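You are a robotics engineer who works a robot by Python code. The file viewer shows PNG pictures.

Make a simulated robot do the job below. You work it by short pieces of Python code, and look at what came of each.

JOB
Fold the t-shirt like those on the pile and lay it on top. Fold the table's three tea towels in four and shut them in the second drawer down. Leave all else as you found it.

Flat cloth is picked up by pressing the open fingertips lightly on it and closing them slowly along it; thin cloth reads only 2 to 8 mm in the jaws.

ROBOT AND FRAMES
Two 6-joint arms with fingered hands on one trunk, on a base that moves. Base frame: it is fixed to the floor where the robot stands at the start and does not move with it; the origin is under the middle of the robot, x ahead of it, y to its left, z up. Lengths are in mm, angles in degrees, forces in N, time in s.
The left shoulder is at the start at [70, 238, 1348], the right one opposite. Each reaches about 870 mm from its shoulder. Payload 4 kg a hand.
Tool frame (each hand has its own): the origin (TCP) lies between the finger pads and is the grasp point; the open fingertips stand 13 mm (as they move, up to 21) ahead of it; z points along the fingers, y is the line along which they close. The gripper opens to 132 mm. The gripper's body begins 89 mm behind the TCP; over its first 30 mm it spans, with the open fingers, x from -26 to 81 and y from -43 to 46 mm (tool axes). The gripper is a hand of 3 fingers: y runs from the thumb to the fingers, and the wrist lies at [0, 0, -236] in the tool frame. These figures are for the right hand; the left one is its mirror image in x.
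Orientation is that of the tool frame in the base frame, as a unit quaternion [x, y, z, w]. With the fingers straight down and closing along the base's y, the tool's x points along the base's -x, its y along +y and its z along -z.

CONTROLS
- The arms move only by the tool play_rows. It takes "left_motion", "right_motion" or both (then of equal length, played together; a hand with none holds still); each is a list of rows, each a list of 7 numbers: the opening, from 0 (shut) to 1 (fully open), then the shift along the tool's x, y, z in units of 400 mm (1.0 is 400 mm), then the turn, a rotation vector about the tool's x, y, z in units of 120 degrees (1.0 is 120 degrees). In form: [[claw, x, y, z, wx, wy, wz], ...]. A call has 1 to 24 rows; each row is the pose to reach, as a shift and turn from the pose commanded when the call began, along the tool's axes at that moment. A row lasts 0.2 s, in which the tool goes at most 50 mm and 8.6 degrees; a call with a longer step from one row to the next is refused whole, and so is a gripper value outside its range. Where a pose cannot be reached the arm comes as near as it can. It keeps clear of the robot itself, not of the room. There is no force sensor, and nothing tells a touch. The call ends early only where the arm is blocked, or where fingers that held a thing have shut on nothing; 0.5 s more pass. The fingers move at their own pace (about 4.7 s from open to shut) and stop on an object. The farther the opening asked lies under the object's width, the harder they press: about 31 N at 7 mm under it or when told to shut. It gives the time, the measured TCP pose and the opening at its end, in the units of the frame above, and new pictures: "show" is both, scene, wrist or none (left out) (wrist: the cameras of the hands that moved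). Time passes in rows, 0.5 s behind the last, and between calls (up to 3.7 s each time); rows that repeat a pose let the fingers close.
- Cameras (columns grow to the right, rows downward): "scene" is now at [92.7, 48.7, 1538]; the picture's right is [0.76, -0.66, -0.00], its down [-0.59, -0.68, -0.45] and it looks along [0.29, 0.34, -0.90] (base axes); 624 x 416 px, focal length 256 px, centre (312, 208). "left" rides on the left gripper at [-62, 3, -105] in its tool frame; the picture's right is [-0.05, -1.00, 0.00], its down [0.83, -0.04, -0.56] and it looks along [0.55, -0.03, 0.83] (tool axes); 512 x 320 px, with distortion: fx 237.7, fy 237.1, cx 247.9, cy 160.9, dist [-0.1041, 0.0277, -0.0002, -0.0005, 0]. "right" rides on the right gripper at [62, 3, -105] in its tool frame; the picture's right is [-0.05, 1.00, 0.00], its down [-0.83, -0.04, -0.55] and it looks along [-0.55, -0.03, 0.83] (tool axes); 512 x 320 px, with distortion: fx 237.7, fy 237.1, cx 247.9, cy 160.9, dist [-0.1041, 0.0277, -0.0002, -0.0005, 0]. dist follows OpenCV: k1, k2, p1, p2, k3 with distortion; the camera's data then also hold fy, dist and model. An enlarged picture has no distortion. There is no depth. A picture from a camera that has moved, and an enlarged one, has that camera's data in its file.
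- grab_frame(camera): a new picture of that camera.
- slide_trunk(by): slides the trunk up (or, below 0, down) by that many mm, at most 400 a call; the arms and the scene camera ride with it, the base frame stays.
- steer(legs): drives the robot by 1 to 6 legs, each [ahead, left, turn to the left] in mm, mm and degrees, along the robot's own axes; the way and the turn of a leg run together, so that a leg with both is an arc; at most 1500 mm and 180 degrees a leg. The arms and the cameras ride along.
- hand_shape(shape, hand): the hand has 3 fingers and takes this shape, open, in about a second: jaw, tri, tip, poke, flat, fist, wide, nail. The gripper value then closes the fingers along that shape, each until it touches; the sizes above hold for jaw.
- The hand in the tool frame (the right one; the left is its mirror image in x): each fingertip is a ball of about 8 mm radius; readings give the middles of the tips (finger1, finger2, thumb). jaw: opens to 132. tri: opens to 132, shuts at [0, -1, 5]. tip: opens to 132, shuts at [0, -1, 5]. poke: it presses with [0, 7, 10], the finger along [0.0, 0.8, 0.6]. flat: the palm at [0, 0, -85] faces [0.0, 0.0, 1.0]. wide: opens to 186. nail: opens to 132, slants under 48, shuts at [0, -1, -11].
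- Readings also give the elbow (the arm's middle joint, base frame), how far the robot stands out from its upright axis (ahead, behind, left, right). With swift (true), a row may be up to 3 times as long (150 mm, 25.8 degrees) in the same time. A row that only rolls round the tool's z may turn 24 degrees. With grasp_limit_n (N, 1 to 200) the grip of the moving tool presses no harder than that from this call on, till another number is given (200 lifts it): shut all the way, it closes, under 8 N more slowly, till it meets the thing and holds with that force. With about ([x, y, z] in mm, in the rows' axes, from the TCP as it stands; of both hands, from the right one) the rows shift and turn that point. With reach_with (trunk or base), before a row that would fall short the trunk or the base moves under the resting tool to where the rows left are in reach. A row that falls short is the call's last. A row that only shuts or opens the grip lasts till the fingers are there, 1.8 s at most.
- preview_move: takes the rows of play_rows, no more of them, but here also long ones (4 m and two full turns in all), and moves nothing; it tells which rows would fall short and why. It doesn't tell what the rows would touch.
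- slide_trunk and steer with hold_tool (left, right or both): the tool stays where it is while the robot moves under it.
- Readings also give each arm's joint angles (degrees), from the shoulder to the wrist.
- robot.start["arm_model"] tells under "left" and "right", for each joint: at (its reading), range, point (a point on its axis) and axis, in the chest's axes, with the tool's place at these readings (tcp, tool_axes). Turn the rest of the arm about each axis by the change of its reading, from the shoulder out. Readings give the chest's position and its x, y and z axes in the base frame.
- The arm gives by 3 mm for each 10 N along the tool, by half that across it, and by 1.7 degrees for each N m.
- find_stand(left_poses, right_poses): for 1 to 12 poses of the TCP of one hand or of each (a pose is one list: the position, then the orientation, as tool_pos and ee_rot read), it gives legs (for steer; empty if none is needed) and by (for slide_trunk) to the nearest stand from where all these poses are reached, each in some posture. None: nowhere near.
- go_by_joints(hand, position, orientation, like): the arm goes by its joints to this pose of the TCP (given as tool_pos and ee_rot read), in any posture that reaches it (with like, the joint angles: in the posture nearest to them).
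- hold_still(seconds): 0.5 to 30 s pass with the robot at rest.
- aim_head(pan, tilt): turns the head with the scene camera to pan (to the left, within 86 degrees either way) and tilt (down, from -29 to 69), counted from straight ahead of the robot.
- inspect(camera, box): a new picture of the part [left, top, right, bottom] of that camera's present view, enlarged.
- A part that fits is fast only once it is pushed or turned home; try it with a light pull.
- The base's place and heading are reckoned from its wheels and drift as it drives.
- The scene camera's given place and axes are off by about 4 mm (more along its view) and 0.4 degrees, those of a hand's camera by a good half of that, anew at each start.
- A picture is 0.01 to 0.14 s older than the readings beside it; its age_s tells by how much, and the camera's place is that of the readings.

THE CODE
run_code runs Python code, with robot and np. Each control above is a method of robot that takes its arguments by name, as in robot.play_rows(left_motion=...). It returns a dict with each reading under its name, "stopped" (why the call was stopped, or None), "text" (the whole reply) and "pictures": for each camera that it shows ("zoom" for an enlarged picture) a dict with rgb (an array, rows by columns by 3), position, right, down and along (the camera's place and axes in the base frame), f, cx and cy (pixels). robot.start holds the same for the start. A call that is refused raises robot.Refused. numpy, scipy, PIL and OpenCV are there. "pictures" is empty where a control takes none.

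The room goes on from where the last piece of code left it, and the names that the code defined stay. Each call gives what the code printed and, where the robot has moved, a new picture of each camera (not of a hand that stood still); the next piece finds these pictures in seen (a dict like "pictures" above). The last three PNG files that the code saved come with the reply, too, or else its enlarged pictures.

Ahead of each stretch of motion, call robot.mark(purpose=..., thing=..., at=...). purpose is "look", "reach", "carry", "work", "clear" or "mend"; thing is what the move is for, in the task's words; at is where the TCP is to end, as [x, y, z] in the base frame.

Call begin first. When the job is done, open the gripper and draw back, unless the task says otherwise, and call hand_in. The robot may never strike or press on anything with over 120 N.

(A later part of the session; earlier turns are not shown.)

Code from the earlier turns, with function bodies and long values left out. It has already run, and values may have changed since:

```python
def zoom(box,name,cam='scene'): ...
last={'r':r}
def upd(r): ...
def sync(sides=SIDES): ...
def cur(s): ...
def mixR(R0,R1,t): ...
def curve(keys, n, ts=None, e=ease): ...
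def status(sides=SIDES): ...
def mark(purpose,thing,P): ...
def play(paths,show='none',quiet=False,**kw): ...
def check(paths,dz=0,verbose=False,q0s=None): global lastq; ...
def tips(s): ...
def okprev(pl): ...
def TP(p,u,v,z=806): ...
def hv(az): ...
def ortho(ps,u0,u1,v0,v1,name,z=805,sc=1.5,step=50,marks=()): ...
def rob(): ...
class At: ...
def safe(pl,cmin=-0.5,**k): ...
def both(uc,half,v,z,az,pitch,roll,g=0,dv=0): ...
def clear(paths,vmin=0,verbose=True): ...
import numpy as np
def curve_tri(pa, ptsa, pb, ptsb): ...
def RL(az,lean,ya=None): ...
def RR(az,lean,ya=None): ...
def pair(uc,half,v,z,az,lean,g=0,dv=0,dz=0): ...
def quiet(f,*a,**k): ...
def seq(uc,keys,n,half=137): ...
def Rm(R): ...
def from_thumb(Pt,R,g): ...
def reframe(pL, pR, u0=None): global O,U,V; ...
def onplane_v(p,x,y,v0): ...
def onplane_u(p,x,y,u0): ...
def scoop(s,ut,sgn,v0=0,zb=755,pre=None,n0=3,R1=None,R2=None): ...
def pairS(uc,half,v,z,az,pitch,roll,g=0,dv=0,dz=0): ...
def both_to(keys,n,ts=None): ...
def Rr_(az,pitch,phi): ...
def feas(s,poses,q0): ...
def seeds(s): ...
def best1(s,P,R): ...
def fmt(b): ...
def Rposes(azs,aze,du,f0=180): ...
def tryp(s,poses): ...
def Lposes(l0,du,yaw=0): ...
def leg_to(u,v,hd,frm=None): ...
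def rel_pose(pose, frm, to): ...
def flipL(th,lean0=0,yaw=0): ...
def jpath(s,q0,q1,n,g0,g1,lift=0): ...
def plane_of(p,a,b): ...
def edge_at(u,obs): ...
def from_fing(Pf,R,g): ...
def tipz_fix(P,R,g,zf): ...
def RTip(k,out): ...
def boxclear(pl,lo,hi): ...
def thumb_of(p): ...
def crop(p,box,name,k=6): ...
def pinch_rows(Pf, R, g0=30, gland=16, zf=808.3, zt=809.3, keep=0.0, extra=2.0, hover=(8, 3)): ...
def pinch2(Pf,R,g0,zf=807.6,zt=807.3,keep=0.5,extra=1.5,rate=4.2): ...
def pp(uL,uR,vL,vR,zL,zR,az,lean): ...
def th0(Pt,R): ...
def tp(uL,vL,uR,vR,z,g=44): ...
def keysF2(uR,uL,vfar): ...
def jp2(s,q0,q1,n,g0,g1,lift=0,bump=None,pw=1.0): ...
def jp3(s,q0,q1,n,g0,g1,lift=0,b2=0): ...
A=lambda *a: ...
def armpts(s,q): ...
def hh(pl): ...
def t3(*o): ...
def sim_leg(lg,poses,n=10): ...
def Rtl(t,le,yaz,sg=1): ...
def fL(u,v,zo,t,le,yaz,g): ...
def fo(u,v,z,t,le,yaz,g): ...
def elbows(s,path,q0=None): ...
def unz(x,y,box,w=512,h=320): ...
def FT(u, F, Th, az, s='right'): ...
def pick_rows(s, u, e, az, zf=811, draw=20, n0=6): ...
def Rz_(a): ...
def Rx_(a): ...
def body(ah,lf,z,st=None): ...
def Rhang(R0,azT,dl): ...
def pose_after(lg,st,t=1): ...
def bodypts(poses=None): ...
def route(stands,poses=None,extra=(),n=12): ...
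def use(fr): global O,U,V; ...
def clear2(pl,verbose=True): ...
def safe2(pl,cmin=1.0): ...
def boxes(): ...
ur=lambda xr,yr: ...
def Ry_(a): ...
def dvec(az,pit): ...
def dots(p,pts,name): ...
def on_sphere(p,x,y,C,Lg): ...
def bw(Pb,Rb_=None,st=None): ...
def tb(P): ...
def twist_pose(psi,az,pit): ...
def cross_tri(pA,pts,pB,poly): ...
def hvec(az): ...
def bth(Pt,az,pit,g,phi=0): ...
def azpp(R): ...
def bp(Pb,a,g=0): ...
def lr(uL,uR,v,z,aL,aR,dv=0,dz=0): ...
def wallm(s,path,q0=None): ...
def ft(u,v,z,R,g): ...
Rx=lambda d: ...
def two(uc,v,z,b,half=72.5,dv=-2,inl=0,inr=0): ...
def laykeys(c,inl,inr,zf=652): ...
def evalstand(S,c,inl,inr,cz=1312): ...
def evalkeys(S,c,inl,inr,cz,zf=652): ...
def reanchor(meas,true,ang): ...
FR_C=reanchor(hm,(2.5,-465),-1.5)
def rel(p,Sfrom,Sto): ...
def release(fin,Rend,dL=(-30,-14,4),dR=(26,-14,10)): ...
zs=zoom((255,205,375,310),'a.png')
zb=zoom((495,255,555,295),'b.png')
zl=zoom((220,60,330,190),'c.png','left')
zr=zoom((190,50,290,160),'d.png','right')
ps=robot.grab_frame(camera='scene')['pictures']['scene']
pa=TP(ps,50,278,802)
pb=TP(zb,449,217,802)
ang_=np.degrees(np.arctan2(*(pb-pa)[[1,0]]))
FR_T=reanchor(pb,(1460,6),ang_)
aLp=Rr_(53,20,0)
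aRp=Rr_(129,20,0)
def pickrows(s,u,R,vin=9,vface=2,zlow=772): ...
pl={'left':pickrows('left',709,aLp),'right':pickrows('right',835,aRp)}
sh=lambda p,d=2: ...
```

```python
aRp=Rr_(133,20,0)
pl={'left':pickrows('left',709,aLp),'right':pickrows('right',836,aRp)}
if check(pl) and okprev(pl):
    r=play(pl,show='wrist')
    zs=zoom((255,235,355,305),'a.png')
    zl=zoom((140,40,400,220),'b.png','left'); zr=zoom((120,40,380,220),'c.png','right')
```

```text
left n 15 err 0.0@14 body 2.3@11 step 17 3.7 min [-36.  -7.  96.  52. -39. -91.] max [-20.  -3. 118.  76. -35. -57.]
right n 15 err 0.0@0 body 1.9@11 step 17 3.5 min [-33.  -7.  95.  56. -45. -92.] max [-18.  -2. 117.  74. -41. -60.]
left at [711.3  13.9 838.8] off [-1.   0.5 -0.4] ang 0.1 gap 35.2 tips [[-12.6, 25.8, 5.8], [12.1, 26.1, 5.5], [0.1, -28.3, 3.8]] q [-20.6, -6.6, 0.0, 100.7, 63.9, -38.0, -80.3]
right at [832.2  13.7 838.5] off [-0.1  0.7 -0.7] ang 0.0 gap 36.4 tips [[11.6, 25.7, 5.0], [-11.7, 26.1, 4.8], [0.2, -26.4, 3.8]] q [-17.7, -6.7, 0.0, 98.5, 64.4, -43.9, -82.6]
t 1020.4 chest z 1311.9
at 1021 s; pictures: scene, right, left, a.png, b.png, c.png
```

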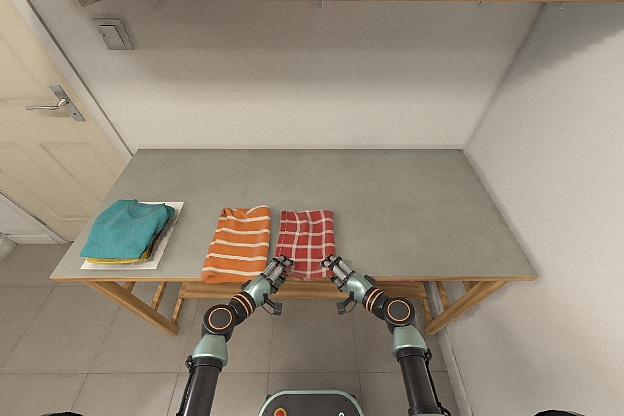

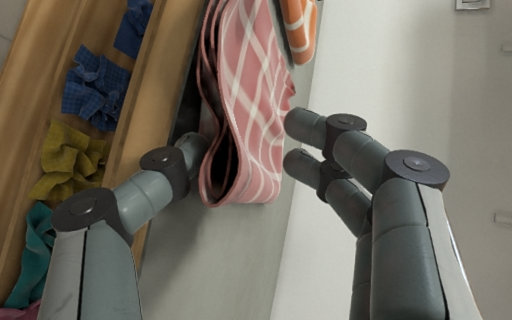

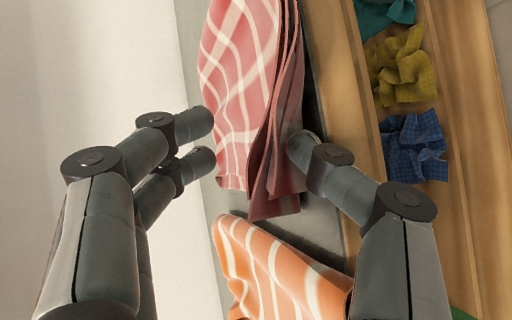

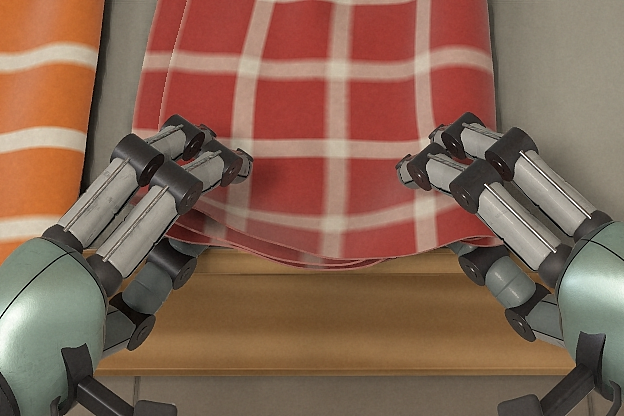

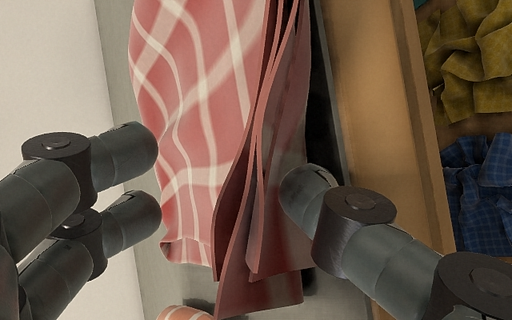

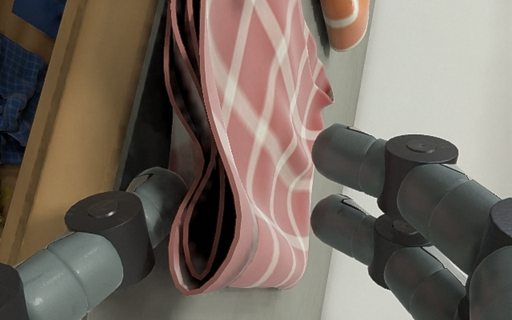

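```python
topL=cross_tri(zl,[(213,240),(230,185),(252,130),(262,80)],zs,[(160,195),(196,207),(225,220),(260,240),(300,253),(340,258),(380,257)])
print('L top',[(p.round().tolist(),float(e)) for p,e in topL])
botL=cross_tri(zl,[(257,270),(258,190),(270,120),(285,60)],zs,[(150,240),(170,238),(215,244),(260,256),(300,268),(350,270),(380,262)])
print('L bottom',[(p.round().tolist(),float(e)) for p,e in botL])
topR=cross_tri(zr,[(240,225),(225,160),(205,90),(198,20)],zs,[(495,240),(480,236),(450,241),(410,253),(380,257),(340,258),(300,253)])
print('R top',[(p.round().tolist(),float(e)) for p,e in topR])
```

```text
L top [([698.0, 13.0, 842.0], 0.1), ([713.0, 10.0, 835.0], 0.2), ([728.0, 5.0, 827.0], 0.4), ([741.0, -1.0, 824.0], 0.3)]
L bottom [([689.0, -4.0, 837.0], 0.2), ([710.0, -4.0, 833.0], 0.1), ([728.0, -6.0, 827.0], 0.4), ([744.0, -8.0, 820.0], 0.3)]
R top [([844.0, -7.0, 845.0], 0.1), ([827.0, -6.0, 836.0], 0.2), ([809.0, -8.0, 827.0], 0.1), ([788.0, -6.0, 819.0], 0.2)]
at 1021 s; pictures: none, as the robot has not moved
```

```python
aL2=Rr_(48,30,-4); aR2=Rr_(135,26,3)
pl={'left':curve([cur('left'),ft(709,17,815,mixR(aLp,aL2,0.55),36),ft(710,27,815.5,aL2,36)],6),'right':curve([cur('right'),ft(836,18,815,aR2,36)],6)}
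print(clear({s:sh(p) for s,p in pl.items()},verbose=False),boxclear({'left':pl['left']},(448,-15,795),(645,270,832)))
if check(pl) and okprev(pl):
    r=play(pl,show='wrist')
    zs=zoom((255,235,355,305),'a.png')
    zl=zoom((140,40,400,220),'b.png','left'); zr=zoom((120,40,380,220),'c.png','right')
```

```text
{'left': (3.7, 0, 2), 'right': (3.3, 0, 2)} {'left': 17.4}
left n 6 err 0.0@2 body 2.4@5 step 5 2.3 min [-20.  -7. 101.  44. -50. -77.] max [-13.  -7. 103.  61. -39. -59.]
right n 6 err 0.0@2 body 1.6@5 step 2 1.4 min [-17.  -8.  99.  52. -50. -81.] max [-14.  -7. 100.  62. -45. -69.]
left at [715.4  36.5 840.8] off [ 0.1  0.8 -0. ] ang 0.3 gap 34.4 tips [[-12.6, 25.8, 5.8], [12.1, 26.1, 5.5], [-0.4, -26.1, 4.2]] q [-13.7, -7.1, 0.0, 102.4, 43.9, -49.8, -59.3]
right at [831.2  25.7 840.3] off [ 0.1  0.9 -0.7] ang 0.4 gap 36.4 tips [[11.6, 25.7, 5.0], [-11.7, 26.1, 4.8], [0.2, -26.4, 3.8]] q [-14.5, -7.5, 0.0, 100.5, 51.4, -49.7, -68.8]
t 1022.7 chest z 1311.9
at 1023 s; pictures: scene, right, left, a.png, b.png, c.png
```

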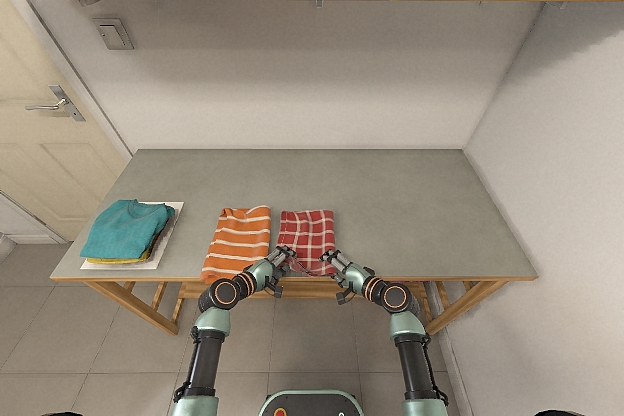

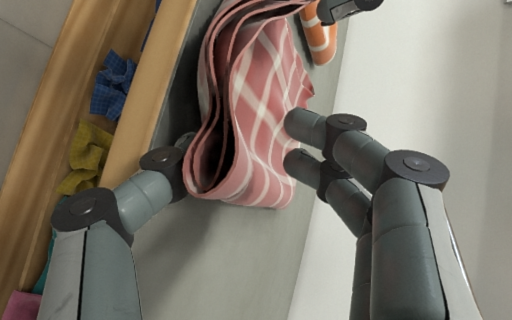

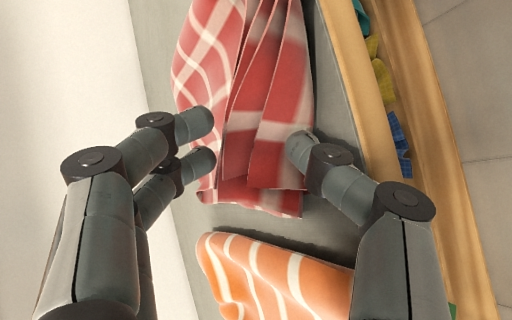

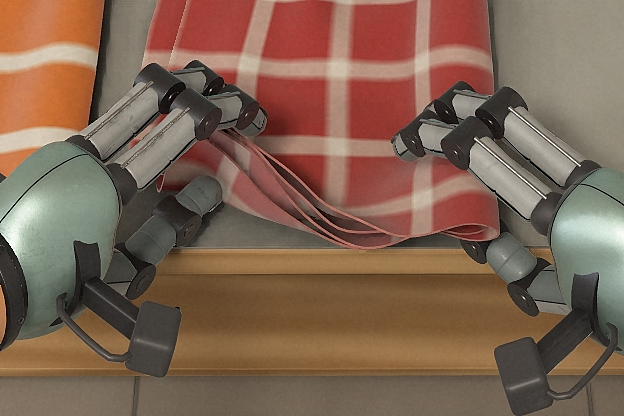

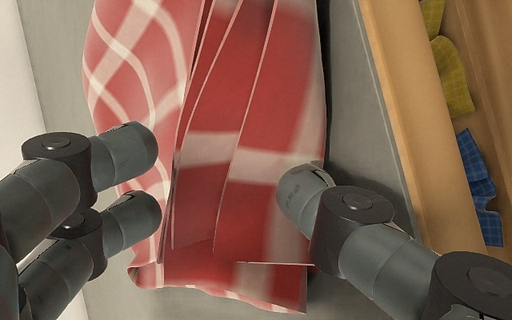

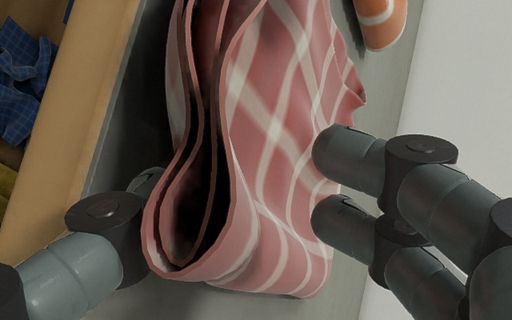

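```python
aL3=Rx(-34)@Rr_(49,20,0); print(azpp(aL3))
L=curve([cur('left'),ft(710,26,816,mixR(aL2,aL3,0.25),52),ft(710,25,816,mixR(aL2,aL3,0.7),56),ft(710,25,816,aL3,52)],8)
print([(p[0]+p[1]@A(0,p[2]/2+8,5)).round().tolist() for p in L]); clear({'left':L})
if check({'left':L}) and okprev({'left':L}):
    r=play({'left':L},show='wrist')
    zs=zoom((255,225,355,295),'a.png')
    zl=zoom((140,40,400,220),'b.png','left'); zr=zoom((200,0,400,120),'c.png','right')
```

```text
(np.float64(32.8), np.float64(42.9), np.float64(-30.0))
[[727.0, 54.0, 866.0], [729.0, 59.0, 871.0], [729.0, 64.0, 872.0], [729.0, 68.0, 870.0], [728.0, 72.0, 868.0], [728.0, 74.0, 865.0], [727.0, 76.0, 862.0], [726.0, 76.0, 859.0]]
clear {'left': (6.3, 7, 2)}
left n 8 err 0.0@4 body 2.3@1 step 4 3.8 min [-12.  -7.  98.  36. -72. -56.] max [ -1.  -5. 103.  42. -52. -32.]
left at [715.6  50.2 841.1] off [0.2 0.9 0.2] ang 0.2 gap 51.6 tips [[-12.0, 33.7, 6.3], [12.4, 34.8, 6.8], [-0.1, -34.7, 3.8]] q [-1.0, -4.8, 0.0, 98.3, 35.8, -72.4, -31.5]
t 1024.8 chest z 1311.9
at 1025 s; pictures: scene, left, a.png, b.png, c.png
```

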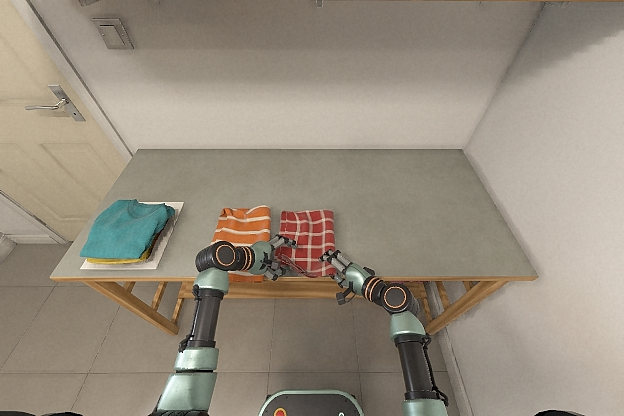

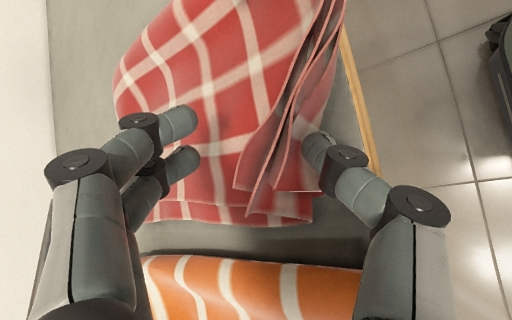

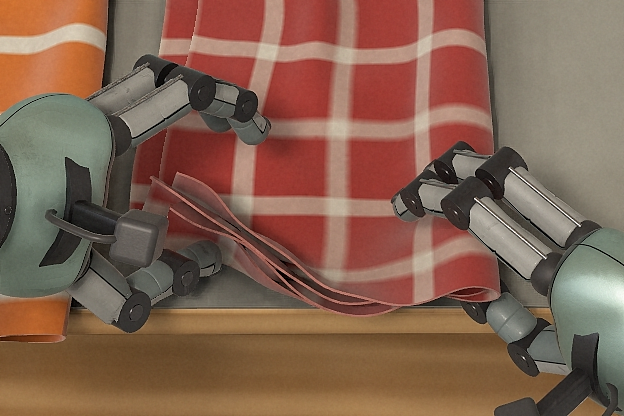

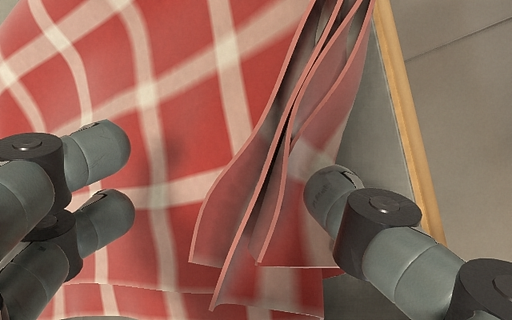

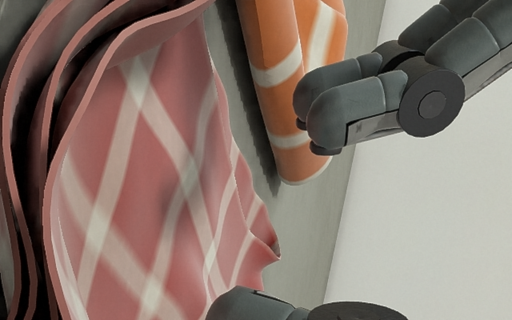

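```python
topL=cross_tri(zl,[(190,260),(203,205),(240,155),(275,95),(300,30)],zs,[(177,172),(205,185),(225,203),(240,222),(265,238),(295,255),(320,282),(350,298)])
print('L top',[(p.round().tolist(),float(e)) for p,e in topL])
botL=cross_tri(zl,[(258,263),(280,200),(295,135),(330,80)],zs,[(160,203),(200,222),(235,238),(265,268),(300,292),(335,312),(365,312)])
print('L bottom',[(p.round().tolist(),float(e)) for p,e in botL]); print(tips('left'))
```

```text
L top [([698.0, 54.0, 852.0], 0.1), ([712.0, 46.0, 853.0], 0.2), ([724.0, 36.0, 844.0], 0.2), ([743.0, 30.0, 828.0], 0.0), ([758.0, 18.0, 828.0], 0.1)]
L bottom [([693.0, 49.0, 826.0], 0.1), ([714.0, 51.0, 798.0], 0.1), ([730.0, 27.0, 825.0], 0.0), ([747.0, 18.0, 810.0], 0.1)]
[[736.   71.2 862.6]
 [718.1  85.4 854. ]
 [710.3  26.  816.6]]
at 1025 s; pictures: none, as the robot has not moved
```

```python
aL4=Rx(-45)@Rr_(49,20,0)
L=[ft(709,25,816,mixR(aL3,aL4,0.5),48),ft(708,25,816,aL4,43)]+[ft(708,25,z,aL4,g) for z,g in ((816,37),(816.5,31),(817,25),(817,19),(817,13),(817,6),(817,0),(817,0),(817,0))]
Rr=[ft(836,18,815,aR2,g) for g in (36,36,32,28,24,19,13,6,0,0,0)]
pl={'left':L,'right':Rr}; clear(pl)
if check(pl) and okprev(pl):
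    r=play(pl,show='wrist',grasp_limit_n=18)
    zs=zoom((255,225,355,295),'a.png')
    zl=zoom((150,60,370,220),'b.png','left'); zr=zoom((140,60,360,220),'c.png','right')
```

```text
clear {'left': (6.2, 1, 2), 'right': (3.0, 10, 5)}
left n 11 err 0.0@0 body 5.1@0 step 4 5.5 min [  2.  -4.  93.  35. -81. -27.] max [  5.  -3.  96.  36. -77. -24.]
right n 11 err 0.0@0 body 1.6@1 step 3 0.0 min [-15.  -8.  98.  52. -50. -72.] max [-15.  -6. 101.  55. -48. -69.]
left at [707.6  32.1 824.3] off [ 0.1  0.5 -0. ] ang 0.2 gap 0.0 tips [[-11.8, 5.6, 6.1], [12.2, 7.2, 6.8], [-0.3, -10.8, 5.5]] q [1.7, -3.1, 0.0, 95.1, 35.7, -80.3, -24.2]
right at [835.7  19.5 824.4] off [-0.4  1.  -0.4] ang 0.4 gap 0.0 tips [[12.0, 7.0, 7.2], [-12.3, 5.7, 8.2], [0.2, -12.1, 6.1]] q [-15.0, -6.3, 0.0, 98.2, 54.5, -47.9, -71.8]
t 1027.7 chest z 1311.9
at 1028 s; pictures: scene, right, left, a.png, b.png, c.png
```

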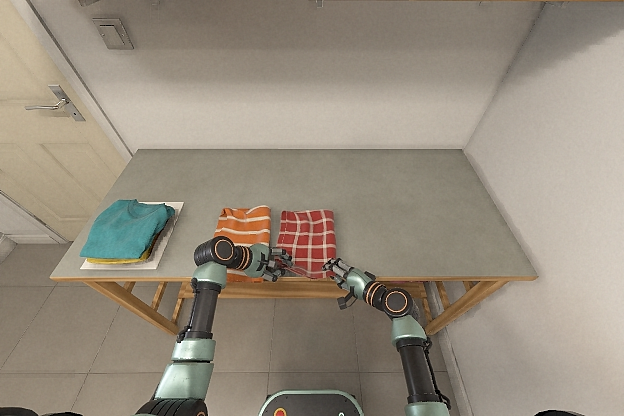

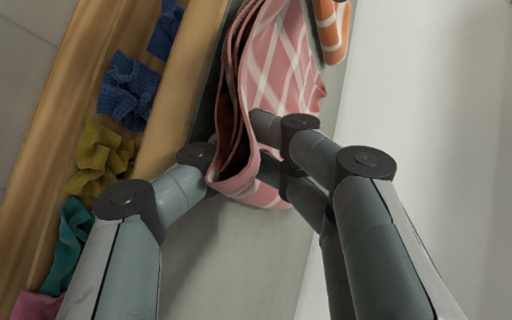

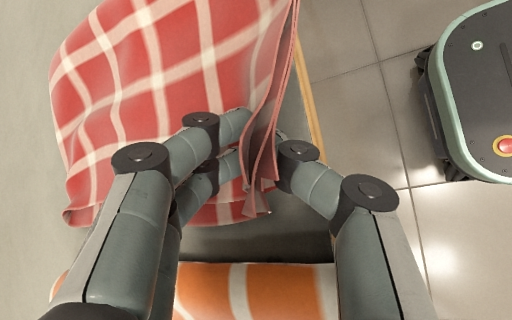

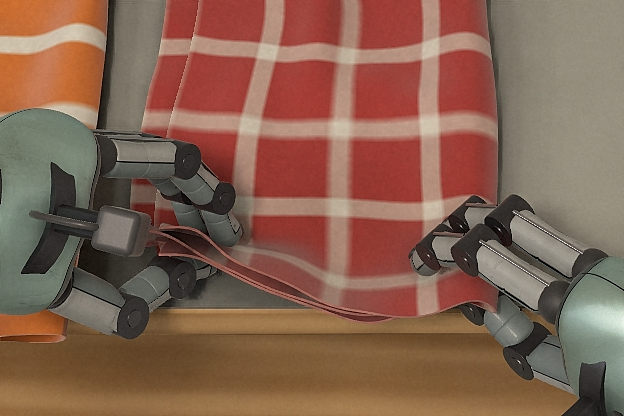

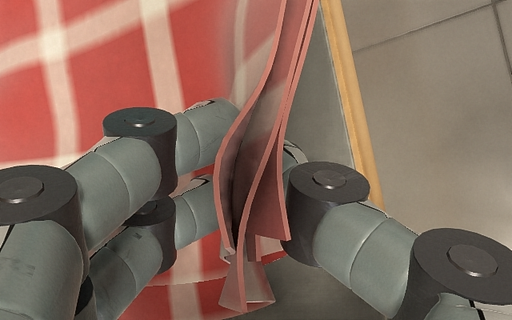

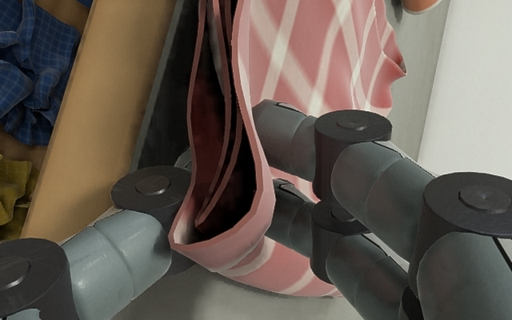

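```python
aLp=Rr_(52,15,0); aRp=Rr_(128,15,0)
k1=((A(710,32,900),Rx(-42)@Rr_(46,17,0),0),(A(838,24,900),Rx(-18)@Rr_(136,20,0),0))
ks=[k1,two(777,48,1010,36,half=64,dv=-1,inl=-9,inr=-9),two(778,72,1110,42,half=64,dv=0,inl=-10,inr=-10)]
pl=both_to(ks,17)
if safe(pl):
    mark('carry','red tea towel',(842,72,1110))
    r=play(pl,show='wrist')
    zs=zoom((255,150,375,280),'a.png'); zl=zoom((150,20,390,220),'b.png','left')
```

```text
left n 17 err 0.0@8 body 6.5@0 step 21 1.6 min [   1.   -3.   97.   36. -106.  -24.] max [ 25.   0. 118.  49. -81.   2.]
right n 17 err 0.0@0 body 2.9@0 step 21 3.0 min [ -15.   -6.  100.   41. -107.  -68.] max [ 25.  -2. 118.  52. -50.   1.]
clear {'left': (17.2, 0, 2), 'right': (13.4, 0, 5)}
left at [ 714.4   72.8 1109.8] off [ 0.4  0.8 -0.2] ang 0.3 gap 0.0 tips [[-11.8, 5.6, 6.1], [12.2, 7.2, 6.8], [0.5, -10.7, 4.3]] q [24.6, -0.2, 0.0, 116.3, 48.1, -106.9, 2.0]
right at [ 841.5   73.2 1109.7] off [-0.5  1.2 -0.3] ang 0.3 gap 0.0 tips [[11.6, 5.7, 6.0], [-12.5, 6.2, 5.4], [-0.7, -9.4, 4.3]] q [24.8, -2.4, 0.0, 115.8, 46.2, -107.5, 1.4]
t 1032.1 chest z 1311.9
at 1033 s; pictures: scene, right, left, a.png, b.png
```

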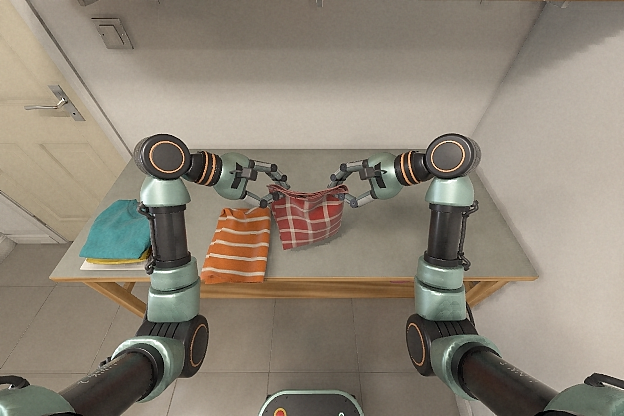

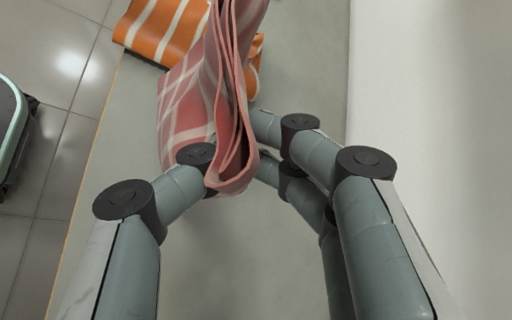

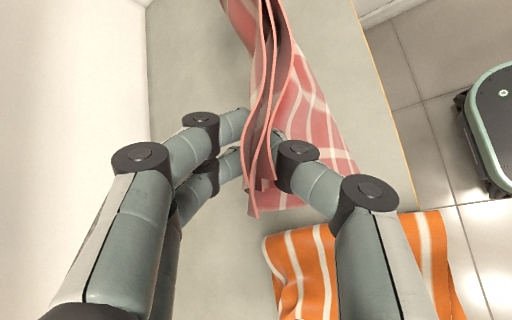

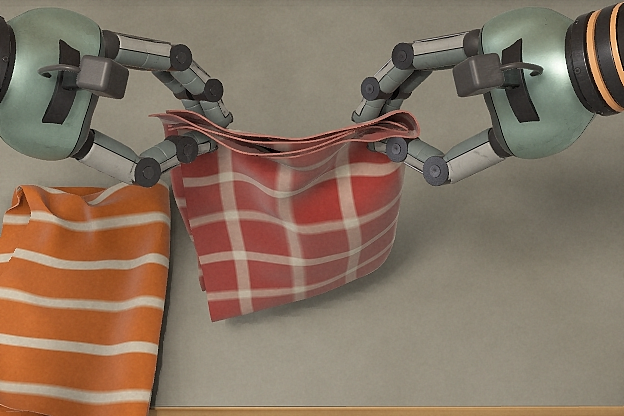

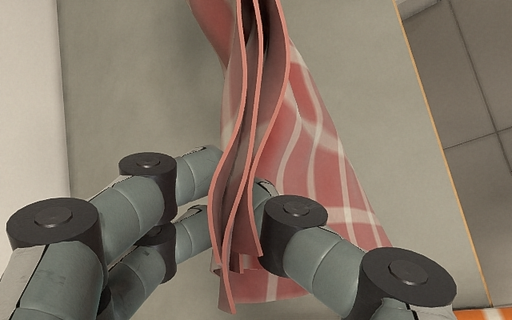

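```python
lg=route([(850,-445,93),(1020,-478,187)],n=24); print(lg)
mark('carry','red tea towel',(1160,-1000,1110))
r=upd(robot.steer(legs=lg)); sync(); print(r['stopped'],rob())
use(FR_C); sync(); print(rob()); status()
ps=r['pictures']['scene']
zs=zoom((170,170,400,370),'a.png'); zb=zoom((190,295,360,375),'b.png')
```

```text
{'wall': 99, 'counter': 116, 'table': 165, 'shelf': 297}
[[-50.96415939673068, -63.42997767570949, 93.11143008892839], [-94.21026676605568, 169.85841293891704, 94.0]]
None (np.float64(1020.1768309071158), np.float64(-490.1929127149095), np.float64(-179.81143008892838))
(np.float64(237.49494686842817), np.float64(-739.6178129057655), np.float64(2.620682558707699))
left at [ 142.5 -213.4 1109.7] off [0. 0. 0.] ang 0.0 gap 0.0 tips [[-11.8, 5.6, 6.1], [12.2, 7.2, 6.8], [-0.5, -10.5, 4.8]] q [24.6, -0.2, 0.0, 116.2, 48.2, -106.8, 1.9]
right at [ 269.3 -206.2 1109.7] off [0. 0. 0.] ang 0.0 gap 0.0 tips [[11.6, 5.7, 6.0], [-12.5, 6.2, 5.4], [-0.7, -9.4, 4.3]] q [24.8, -2.4, 0.0, 115.8, 46.2, -107.4, 1.4]
t 1041.3 chest z 1311.9
at 1043 s; pictures: scene, right, left, a.png, b.png
```

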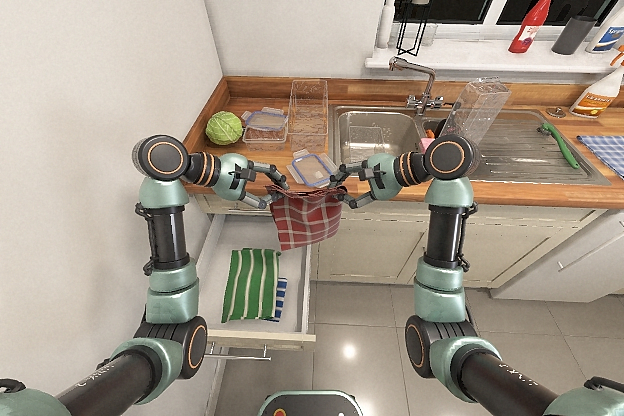

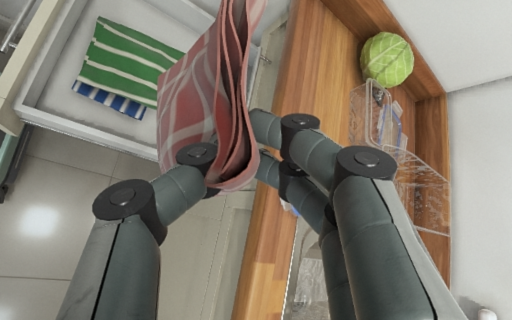

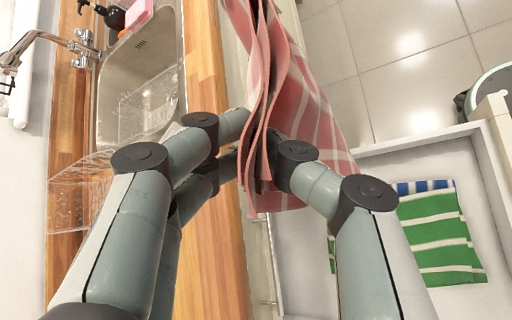

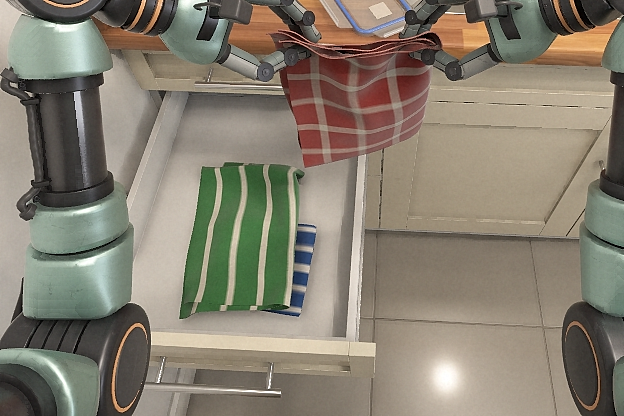

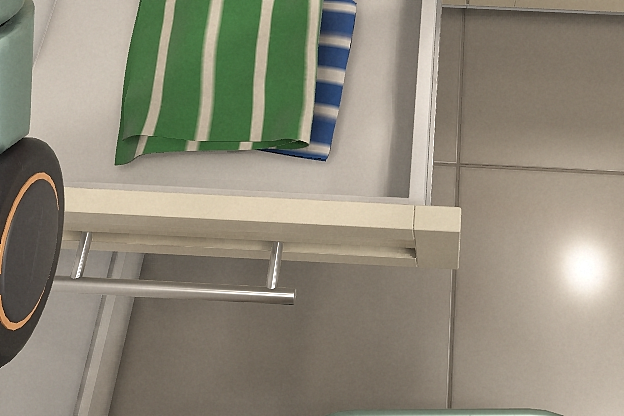

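```python
c1=TP(zb,461,207,723); c2=TP(zb,68,186,723); s1=TP(zb,410,198,698); s2=TP(zs,357,160,698); l1=TP(zs,133,210,698); l2=TP(zs,168,92,698)
a1=np.degrees(np.arctan2(*(c1-c2)[[1,0]])); a2=np.degrees(np.arctan2(*(s2-s1)[[1,0]]))-90
print(c1,c2,a1,a2,'handle end',TP(zb,295,297,654.5),np.degrees(np.arctan2(*(TP(zb,295,297,654.5)-TP(zb,58,285,654.5))[[1,0]])))
e1=TP(ps,480,204,869);e2=TP(ps,620,209,869); print(e1,e2)
```

```text
[ 232.3 -413.8  723. ] [ -78.9 -413.3  723. ] -0.0910734784748241 0.6531863643005238 handle end [ 101.9 -470.1  654.5] 0.21218058651697447
[766.6 -17.9 869. ] [1220.9  -17.3  869. ]
at 1043 s; pictures: none, as the robot has not moved
```

```python
FR_C=reanchor(c1,(233,-408.5),0.15); use(FR_C); sync(); S0=tuple(float(x) for x in rob()); print(S0)
qC={s:np.array(last['r'][s+'_joint angles']) for s in ('left','right')}
def tw(c,v,z,b,inl,inr): return two(c,v,z,b,half=64,dv=0,inl=inl,inr=inr)
for SF in ((112,-755,8),(100,-755,6)):
  for inl,inr in ((9,-6),(12,-8)):
    with At((*SF,1312)):
        ks=[tw(38,-140,1010,44,inl-3,inr),tw(30,-86,900,46,inl,inr),tw(29,-92,862,46,inl,inr),tw(28,-130,818,45,inl,inr),tw(28,-205,756,44,inl,inr),tw(28,-272,712,43,inl,inr),tw(26,-305,680,40,inl,inr)]
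        p2={'left':[k[0] for k in ks],'right':[k[1] for k in ks]}
        print(SF,inl,inr,{s:[round(float(feas(s,[p],qC[s])[0]),1) for p in p2[s]] for s in p2}); clear2(p2)
```

```text
(237.29790493334522, -734.3017487358711, 2.4706825587076935)
(112, -755, 8) 9 -6 {'left': [4.7, 8.0, 8.1, 5.8, 4.0, 4.9, 6.0], 'right': [7.7, 10.8, 10.3, 7.0, 4.9, 3.4, 2.6]}
clear2 {'left': ((20.3, 'front'), 'elbow-wall', 48), 'right': ((17.3, 'sideR'), 'elbow-wall', 474)}
(112, -755, 8) 12 -8 {'left': [2.7, 6.4, 6.5, 4.1, 2.6, 3.4, 4.6], 'right': [9.0, 11.7, 11.3, 8.0, 5.7, 4.3, 3.5]}
clear2 {'left': ((19.3, 'front'), 'elbow-wall', 56), 'right': ((14.5, 'sideR'), 'elbow-wall', 479)}
(100, -755, 6) 9 -6 {'left': [5.2, 8.2, 8.2, 5.9, 4.4, 5.1, 6.0], 'right': [7.0, 10.3, 9.9, 6.7, 4.5, 3.3, 2.7]}
clear2 {'left': ((20.3, 'front'), 'elbow-wall', 42), 'right': ((17.3, 'sideR'), 'elbow-wall', 465)}
(100, -755, 6) 12 -8 {'left': [3.2, 6.6, 6.6, 4.2, 3.0, 3.6, 4.6], 'right': [8.3, 11.2, 10.9, 7.7, 5.3, 4.2, 3.6]}
clear2 {'left': ((19.3, 'front'), 'elbow-wall', 49), 'right': ((14.5, 'sideR'), 'elbow-wall', 471)}
at 1043 s; pictures: none, as the robot has not moved
```

```python
SF=(110,-755,7)
K1=tw(38,-145,1010,44,7,-6)
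pl=both_to([(rel(K1[0],SF,S0),rel(K1[1],SF,S0))],8)
if safe2(pl):
    mark('carry','red tea towel',(90,-305,680))
    r=play(pl,quiet=True)
    if not r['bad']:
        lg=[float(x) for x in leg_to(*SF)]; print(lg)
        r=upd(robot.steer(legs=[lg])); sync(); print(r['stopped'],rob()); status()
        zs=zoom((220,170,420,370),'a.png')
```

```text
left n 8 err 0.0@5 body 3.9@7 step 21 2.0 min [  25.   -9.   92.   25. -106.  -13.] max [ 30.  -1. 114.  46. -96.   0.]
right n 8 err 0.0@5 body 6.5@7 step 19 1.6 min [  23.   -4.   98.   35. -106.   -6.] max [ 24.  -3. 114.  45. -91.   0.]
clear2 {'left': ((121.3, 'top'), 'elbow-wall', 168), 'right': ((127.3, 'top'), 'elbow-wall', 616)}
[-10.202387911390334, 128.7215521469672, 4.5293174412923065]
None (np.float64(106.14640859393306), np.float64(-757.8220592764372), np.float64(6.9706825587076935))
left at [ -26.9 -146.  1009.9] off [0. 0. 0.] ang 0.0 gap 0.0 tips [[-11.8, 5.6, 6.1], [12.2, 7.2, 6.8], [-0.5, -10.5, 4.8]] q [29.4, -8.5, 0.0, 92.4, 24.9, -96.1, -13.1]
right at [ 101.7 -146.3 1010.4] off [0. 0. 0.] ang 0.0 gap 0.0 tips [[11.6, 5.7, 6.0], [-12.5, 6.2, 5.4], [-0.7, -9.4, 4.3]] q [22.8, -4.1, 0.0, 99.0, 34.6, -90.7, -5.9]
t 1048.0 chest z 1311.9
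at 1049 s; pictures: scene, right, left, a.png
```

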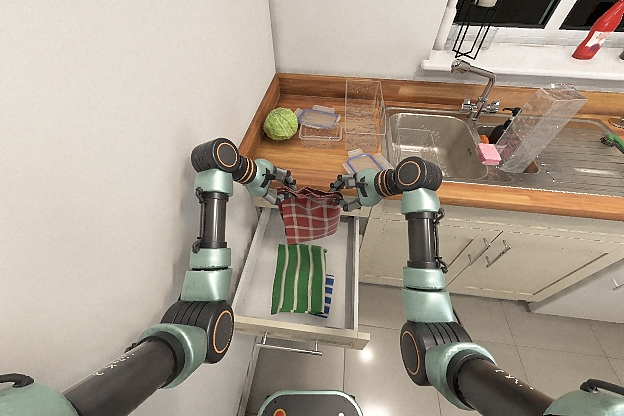

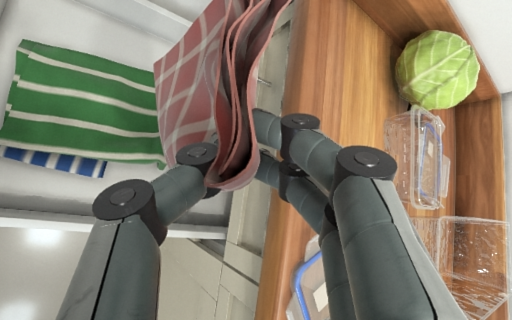

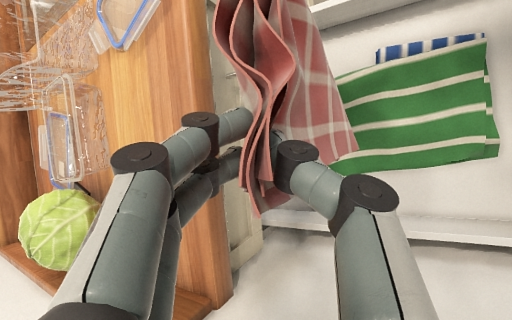

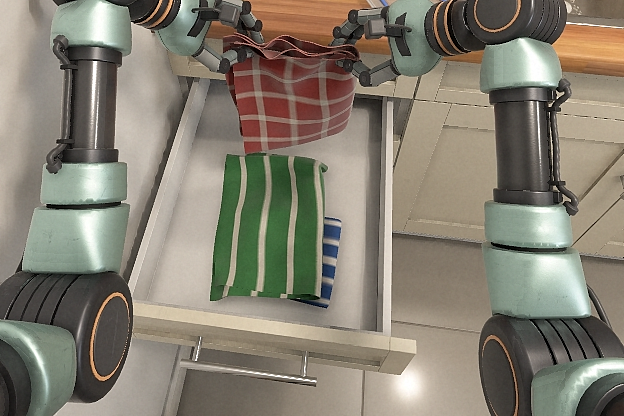

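```python
print('front corner',TP(zs,416,341,723),'bottom',t3((zs,245,154),(seen['right'],154,63)),t3((zs,245,154),(seen['left'],359,149)))
ks=[tw(32,-82,930,30,7,-6),tw(30,-70,880,28,8,-6),tw(29,-100,838,31,9,-6),tw(28,-150,795,36,10,-6),tw(28,-215,748,41,10,-6),tw(28,-272,710,42,10,-6)]
pl=both_to(ks,21)
print(boxclear(pl,(-240,-20,869),(2000,600,906)),boxclear(pl,(-101,-38,785),(103,3,800)))
print(safe2(pl,cmin=6))
```

```text
front corner [ 232.6 -410.5  723. ] bottom (array([ -45.4, -173.3,  770.8]), array([2.6, 2.6])) (array([ -45.2, -173. ,  774.3]), array([1.9, 1.9]))
{'left': 28.3, 'right': 27.2} {'left': 53.0, 'right': 51.7}
left n 21 err 0.0@13 body 3.6@12 step 27 2.9 min [  0.  -8.  62.  26. -93. -38.] max [ 29.  -5.  90.  34. -55. -15.]
right n 21 err 0.0@9 body 3.1@20 step 27 2.9 min [ -2.  -6.  66.  34. -88. -42.] max [ 24.  -3.  96.  45. -51.  -8.]
clear2 {'left': ((28.3, 'top'), 'elbow-wall', 48), 'right': ((27.2, 'top'), 'elbow-wall', 468)}
True
at 1050 s; pictures: scene
```

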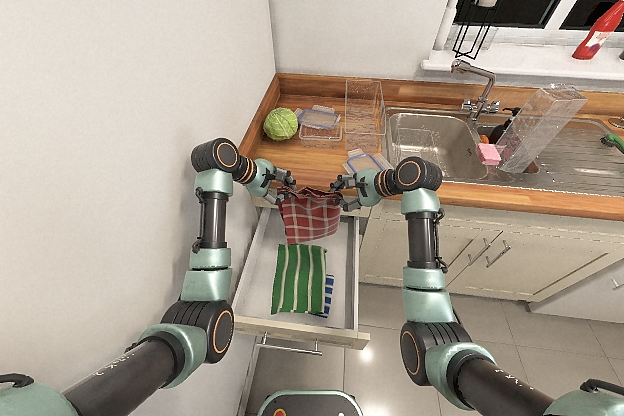

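```python
r=play(pl,show='wrist')
zs=zoom((245,195,385,345),'a.png')
ortho(zs,-200,200,-420,20,'o1.png',z=650,sc=1.8,step=50)
```

```text
left at [ -36.2 -272.1  710.2] off [-0.2 -0.1  0.2] ang 0.2 gap 0.0 tips [[-11.8, 5.6, 6.1], [12.2, 7.2, 6.8], [-0.5, -10.5, 4.8]] q [0.1, -4.7, 0.0, 76.5, 33.0, -54.9, -37.8]
right at [  92.5 -271.4  709.9] off [ 0.5  0.6 -0.1] ang 0.4 gap 0.0 tips [[11.6, 5.7, 6.0], [-12.5, 6.2, 5.4], [-0.7, -9.4, 4.3]] q [-1.8, -6.1, 0.0, 73.7, 44.6, -51.4, -42.0]
t 1054.5 chest z 1311.9
at 1055 s; pictures: scene, right, left, a.png, o1.png
```

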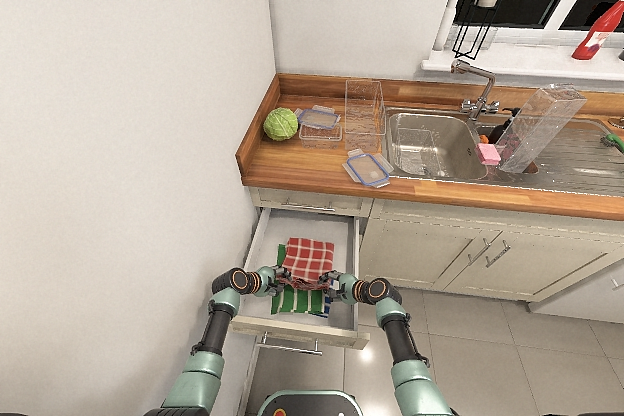

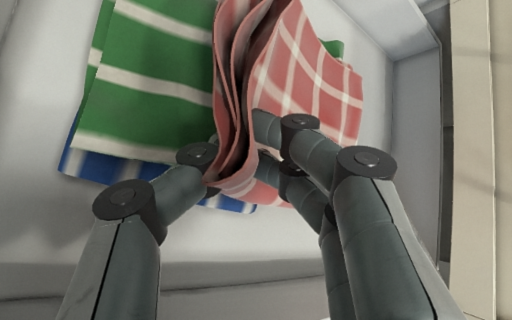

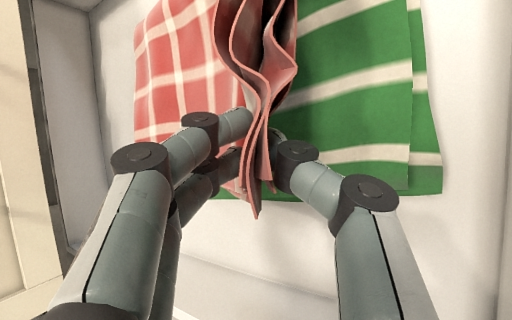

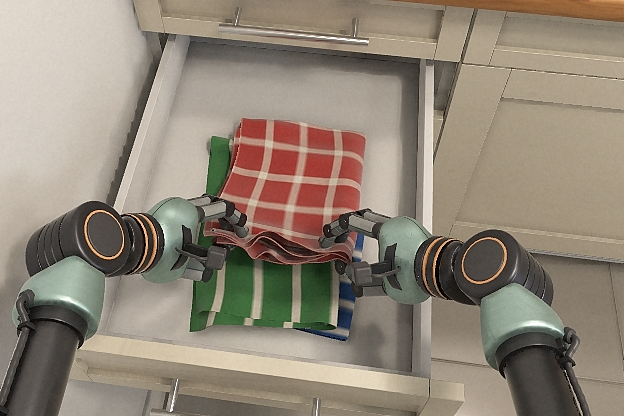

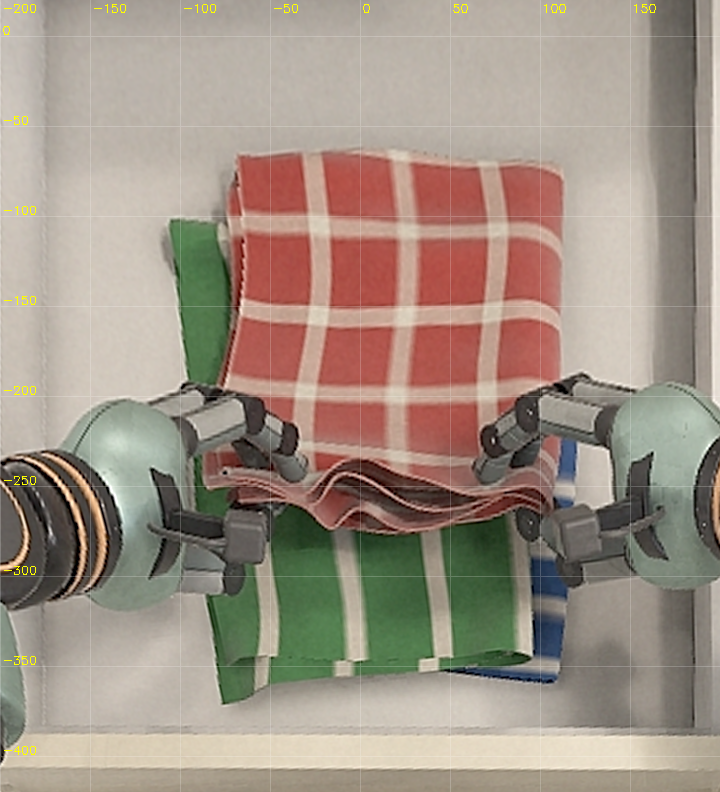

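```python
fin=two(27,-311,680,35,half=65,dv=0,inl=8,inr=-5)
pl=both_to([fin],6); rl=release(fin,two(27,-311,680,35,half=65,dv=0,inl=14,inr=-2),dL=(-38,-16,2),dR=(27,-16,8))
p2={s:pl[s]+rl[s] for s in pl}
print([thumb_of(p2[s][-5]).round() for s in p2])
if safe2(p2,cmin=7):
    r=play(pl,quiet=True)
    if not r['bad']:
        mark('clear','red tea towel',rl['right'][-1][0])
        r=play(rl,show='wrist')
        zs=zoom((245,215,385,345),'a.png')
        ortho(zs,-200,200,-420,20,'o1.png',z=655,sc=1.8,step=50)
```

```text
[array([ -37., -319.,  669.]), array([  91., -320.,  669.])]
left n 13 err 0.0@3 body 4.9@0 step 12 1.8 min [-10.  -4.  74.  34. -53. -54.] max [ -1.  -0.  82.  47. -44. -39.]
right n 13 err 0.0@3 body 1.7@8 step 10 1.4 min [-13.  -8.  72.  46. -50. -58.] max [ -3.  -6.  82.  53. -41. -44.]
clear2 {'left': ((8.1, 'front'), 'elbow-wall', 42), 'right': ((13.8, 'sideR'), 'elbow-wall', 469)}
left at [ -74.4 -314.4  696.4] off [-0.3 -0.1  0.2] ang 0.2 gap 33.2 tips [[-11.9, 24.6, 4.9], [12.1, 24.4, 6.8], [-0.1, -25.6, 4.4]] q [-10.0, -0.4, 0.0, 82.2, 41.0, -44.0, -45.1]
right at [ 116.8 -314.7  702.1] off [ 0.7  0.2 -0.4] ang 0.2 gap 34.4 tips [[12.3, 25.1, 5.5], [-13.0, 25.8, 4.7], [0.3, -26.7, 4.7]] q [-13.2, -6.0, 0.0, 81.8, 48.3, -42.8, -50.4]
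t 1058.9 chest z 1311.9
at 1059 s; pictures: scene, right, left, a.png, o1.png
```

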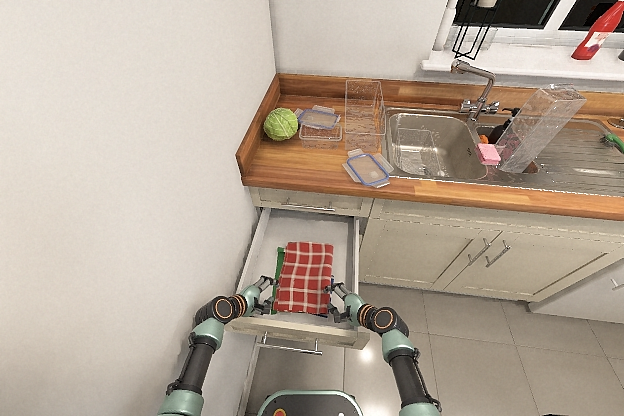

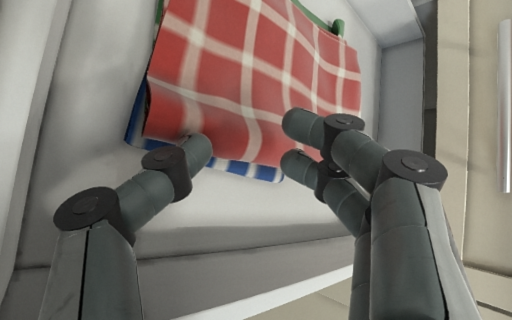

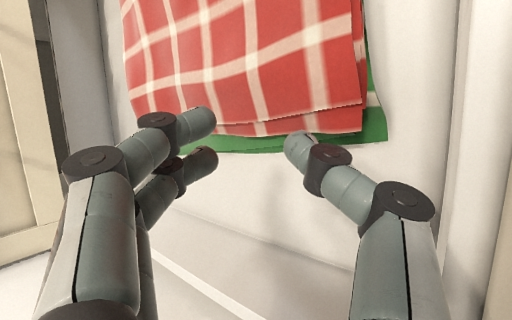

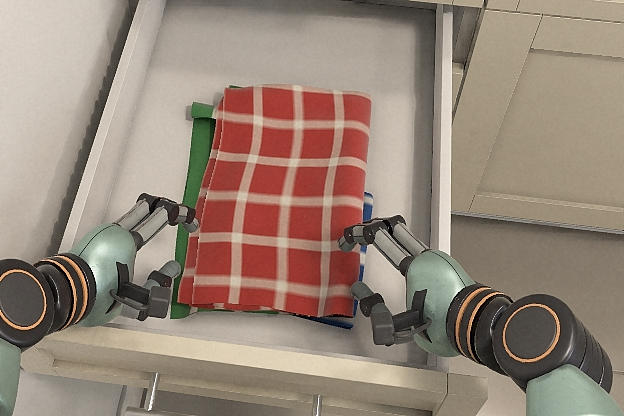

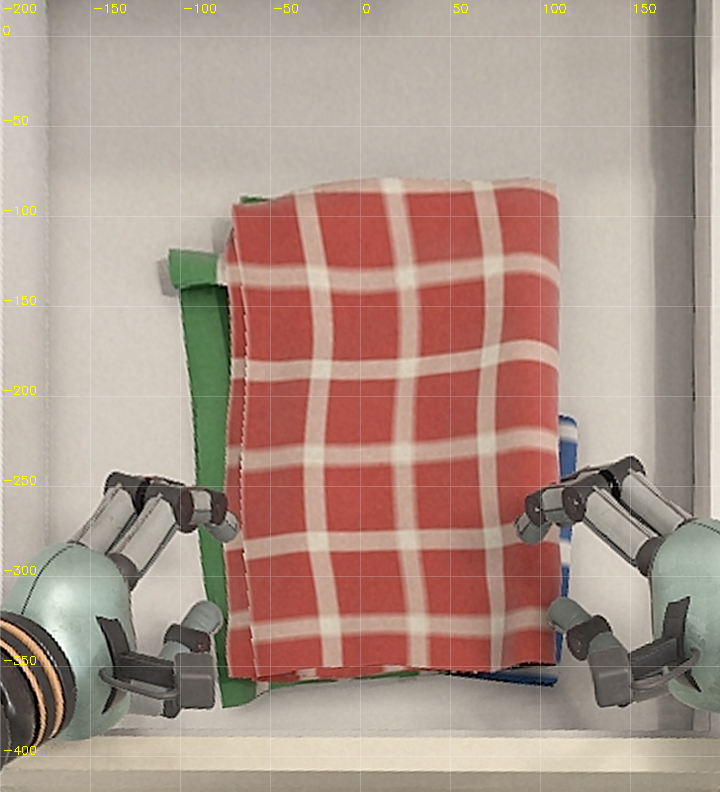

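```python
zs=zoom((268,232,308,272),'a.png'); zr=zoom((290,0,380,110),'b.png','right'); zl=zoom((100,40,240,190),'c.png','left')
```

```text
at 1059 s; pictures: a.png, b.png, c.png
```

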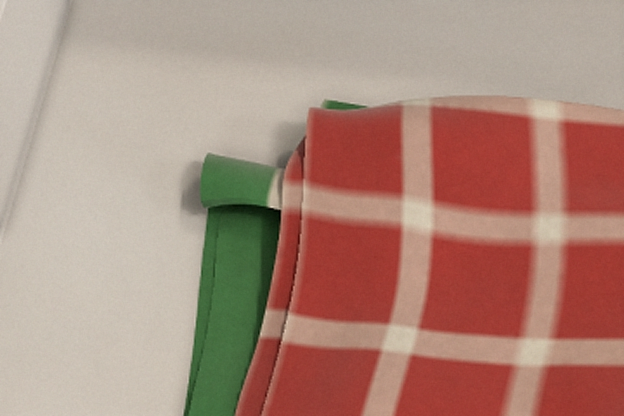

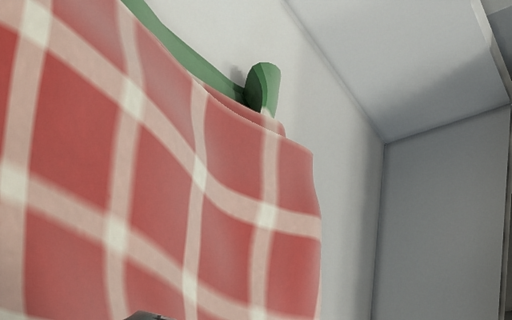

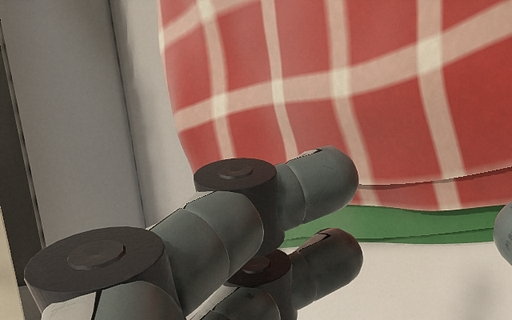

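```python
for a,b in (((207,153),(280,68)),((203,206),(253,66)),((202,180),(264,63)),((282,190),(268,110)),((307,110),(313,153))):
    print(a,t3((zs,*a),(zr,*b)))
print('green left edge',[TP(zs,x,y,625).round() for x,y in ((205,220),(197,300),(185,410))],'lower half corner',TP(zs,324,100,632).round())
print('red top',t3((zs,415,212),(zr,268,215)),t3((zs,400,338),(zr,200,175)))
```

```text
(207, 153) (array([-109.2, -110.3,  639.9]), array([0.9, 0.9]))
(203, 206) (array([-106.1, -127. ,  632.6]), array([1.5, 1.5]))
(202, 180) (array([-109.4, -119.2,  635.3]), array([0.4, 0.4]))
(282, 190) (array([ -76.9, -124.6,  643.3]), array([0.7, 0.7]))
(307, 110) (array([-71. , -90.9, 650.3]), array([1.8, 1.8]))
green left edge [array([-107., -130.,  625.]), array([-103., -164.,  625.]), array([ -98., -208.,  625.])] lower half corner [-70. -76. 632.]
red top (array([ -22.5, -128.4,  648.7]), array([2.6, 2.6])) (array([ -21.2, -177.1,  642.3]), array([2.1, 2.1]))
at 1059 s; pictures: none, as the robot has not moved
```

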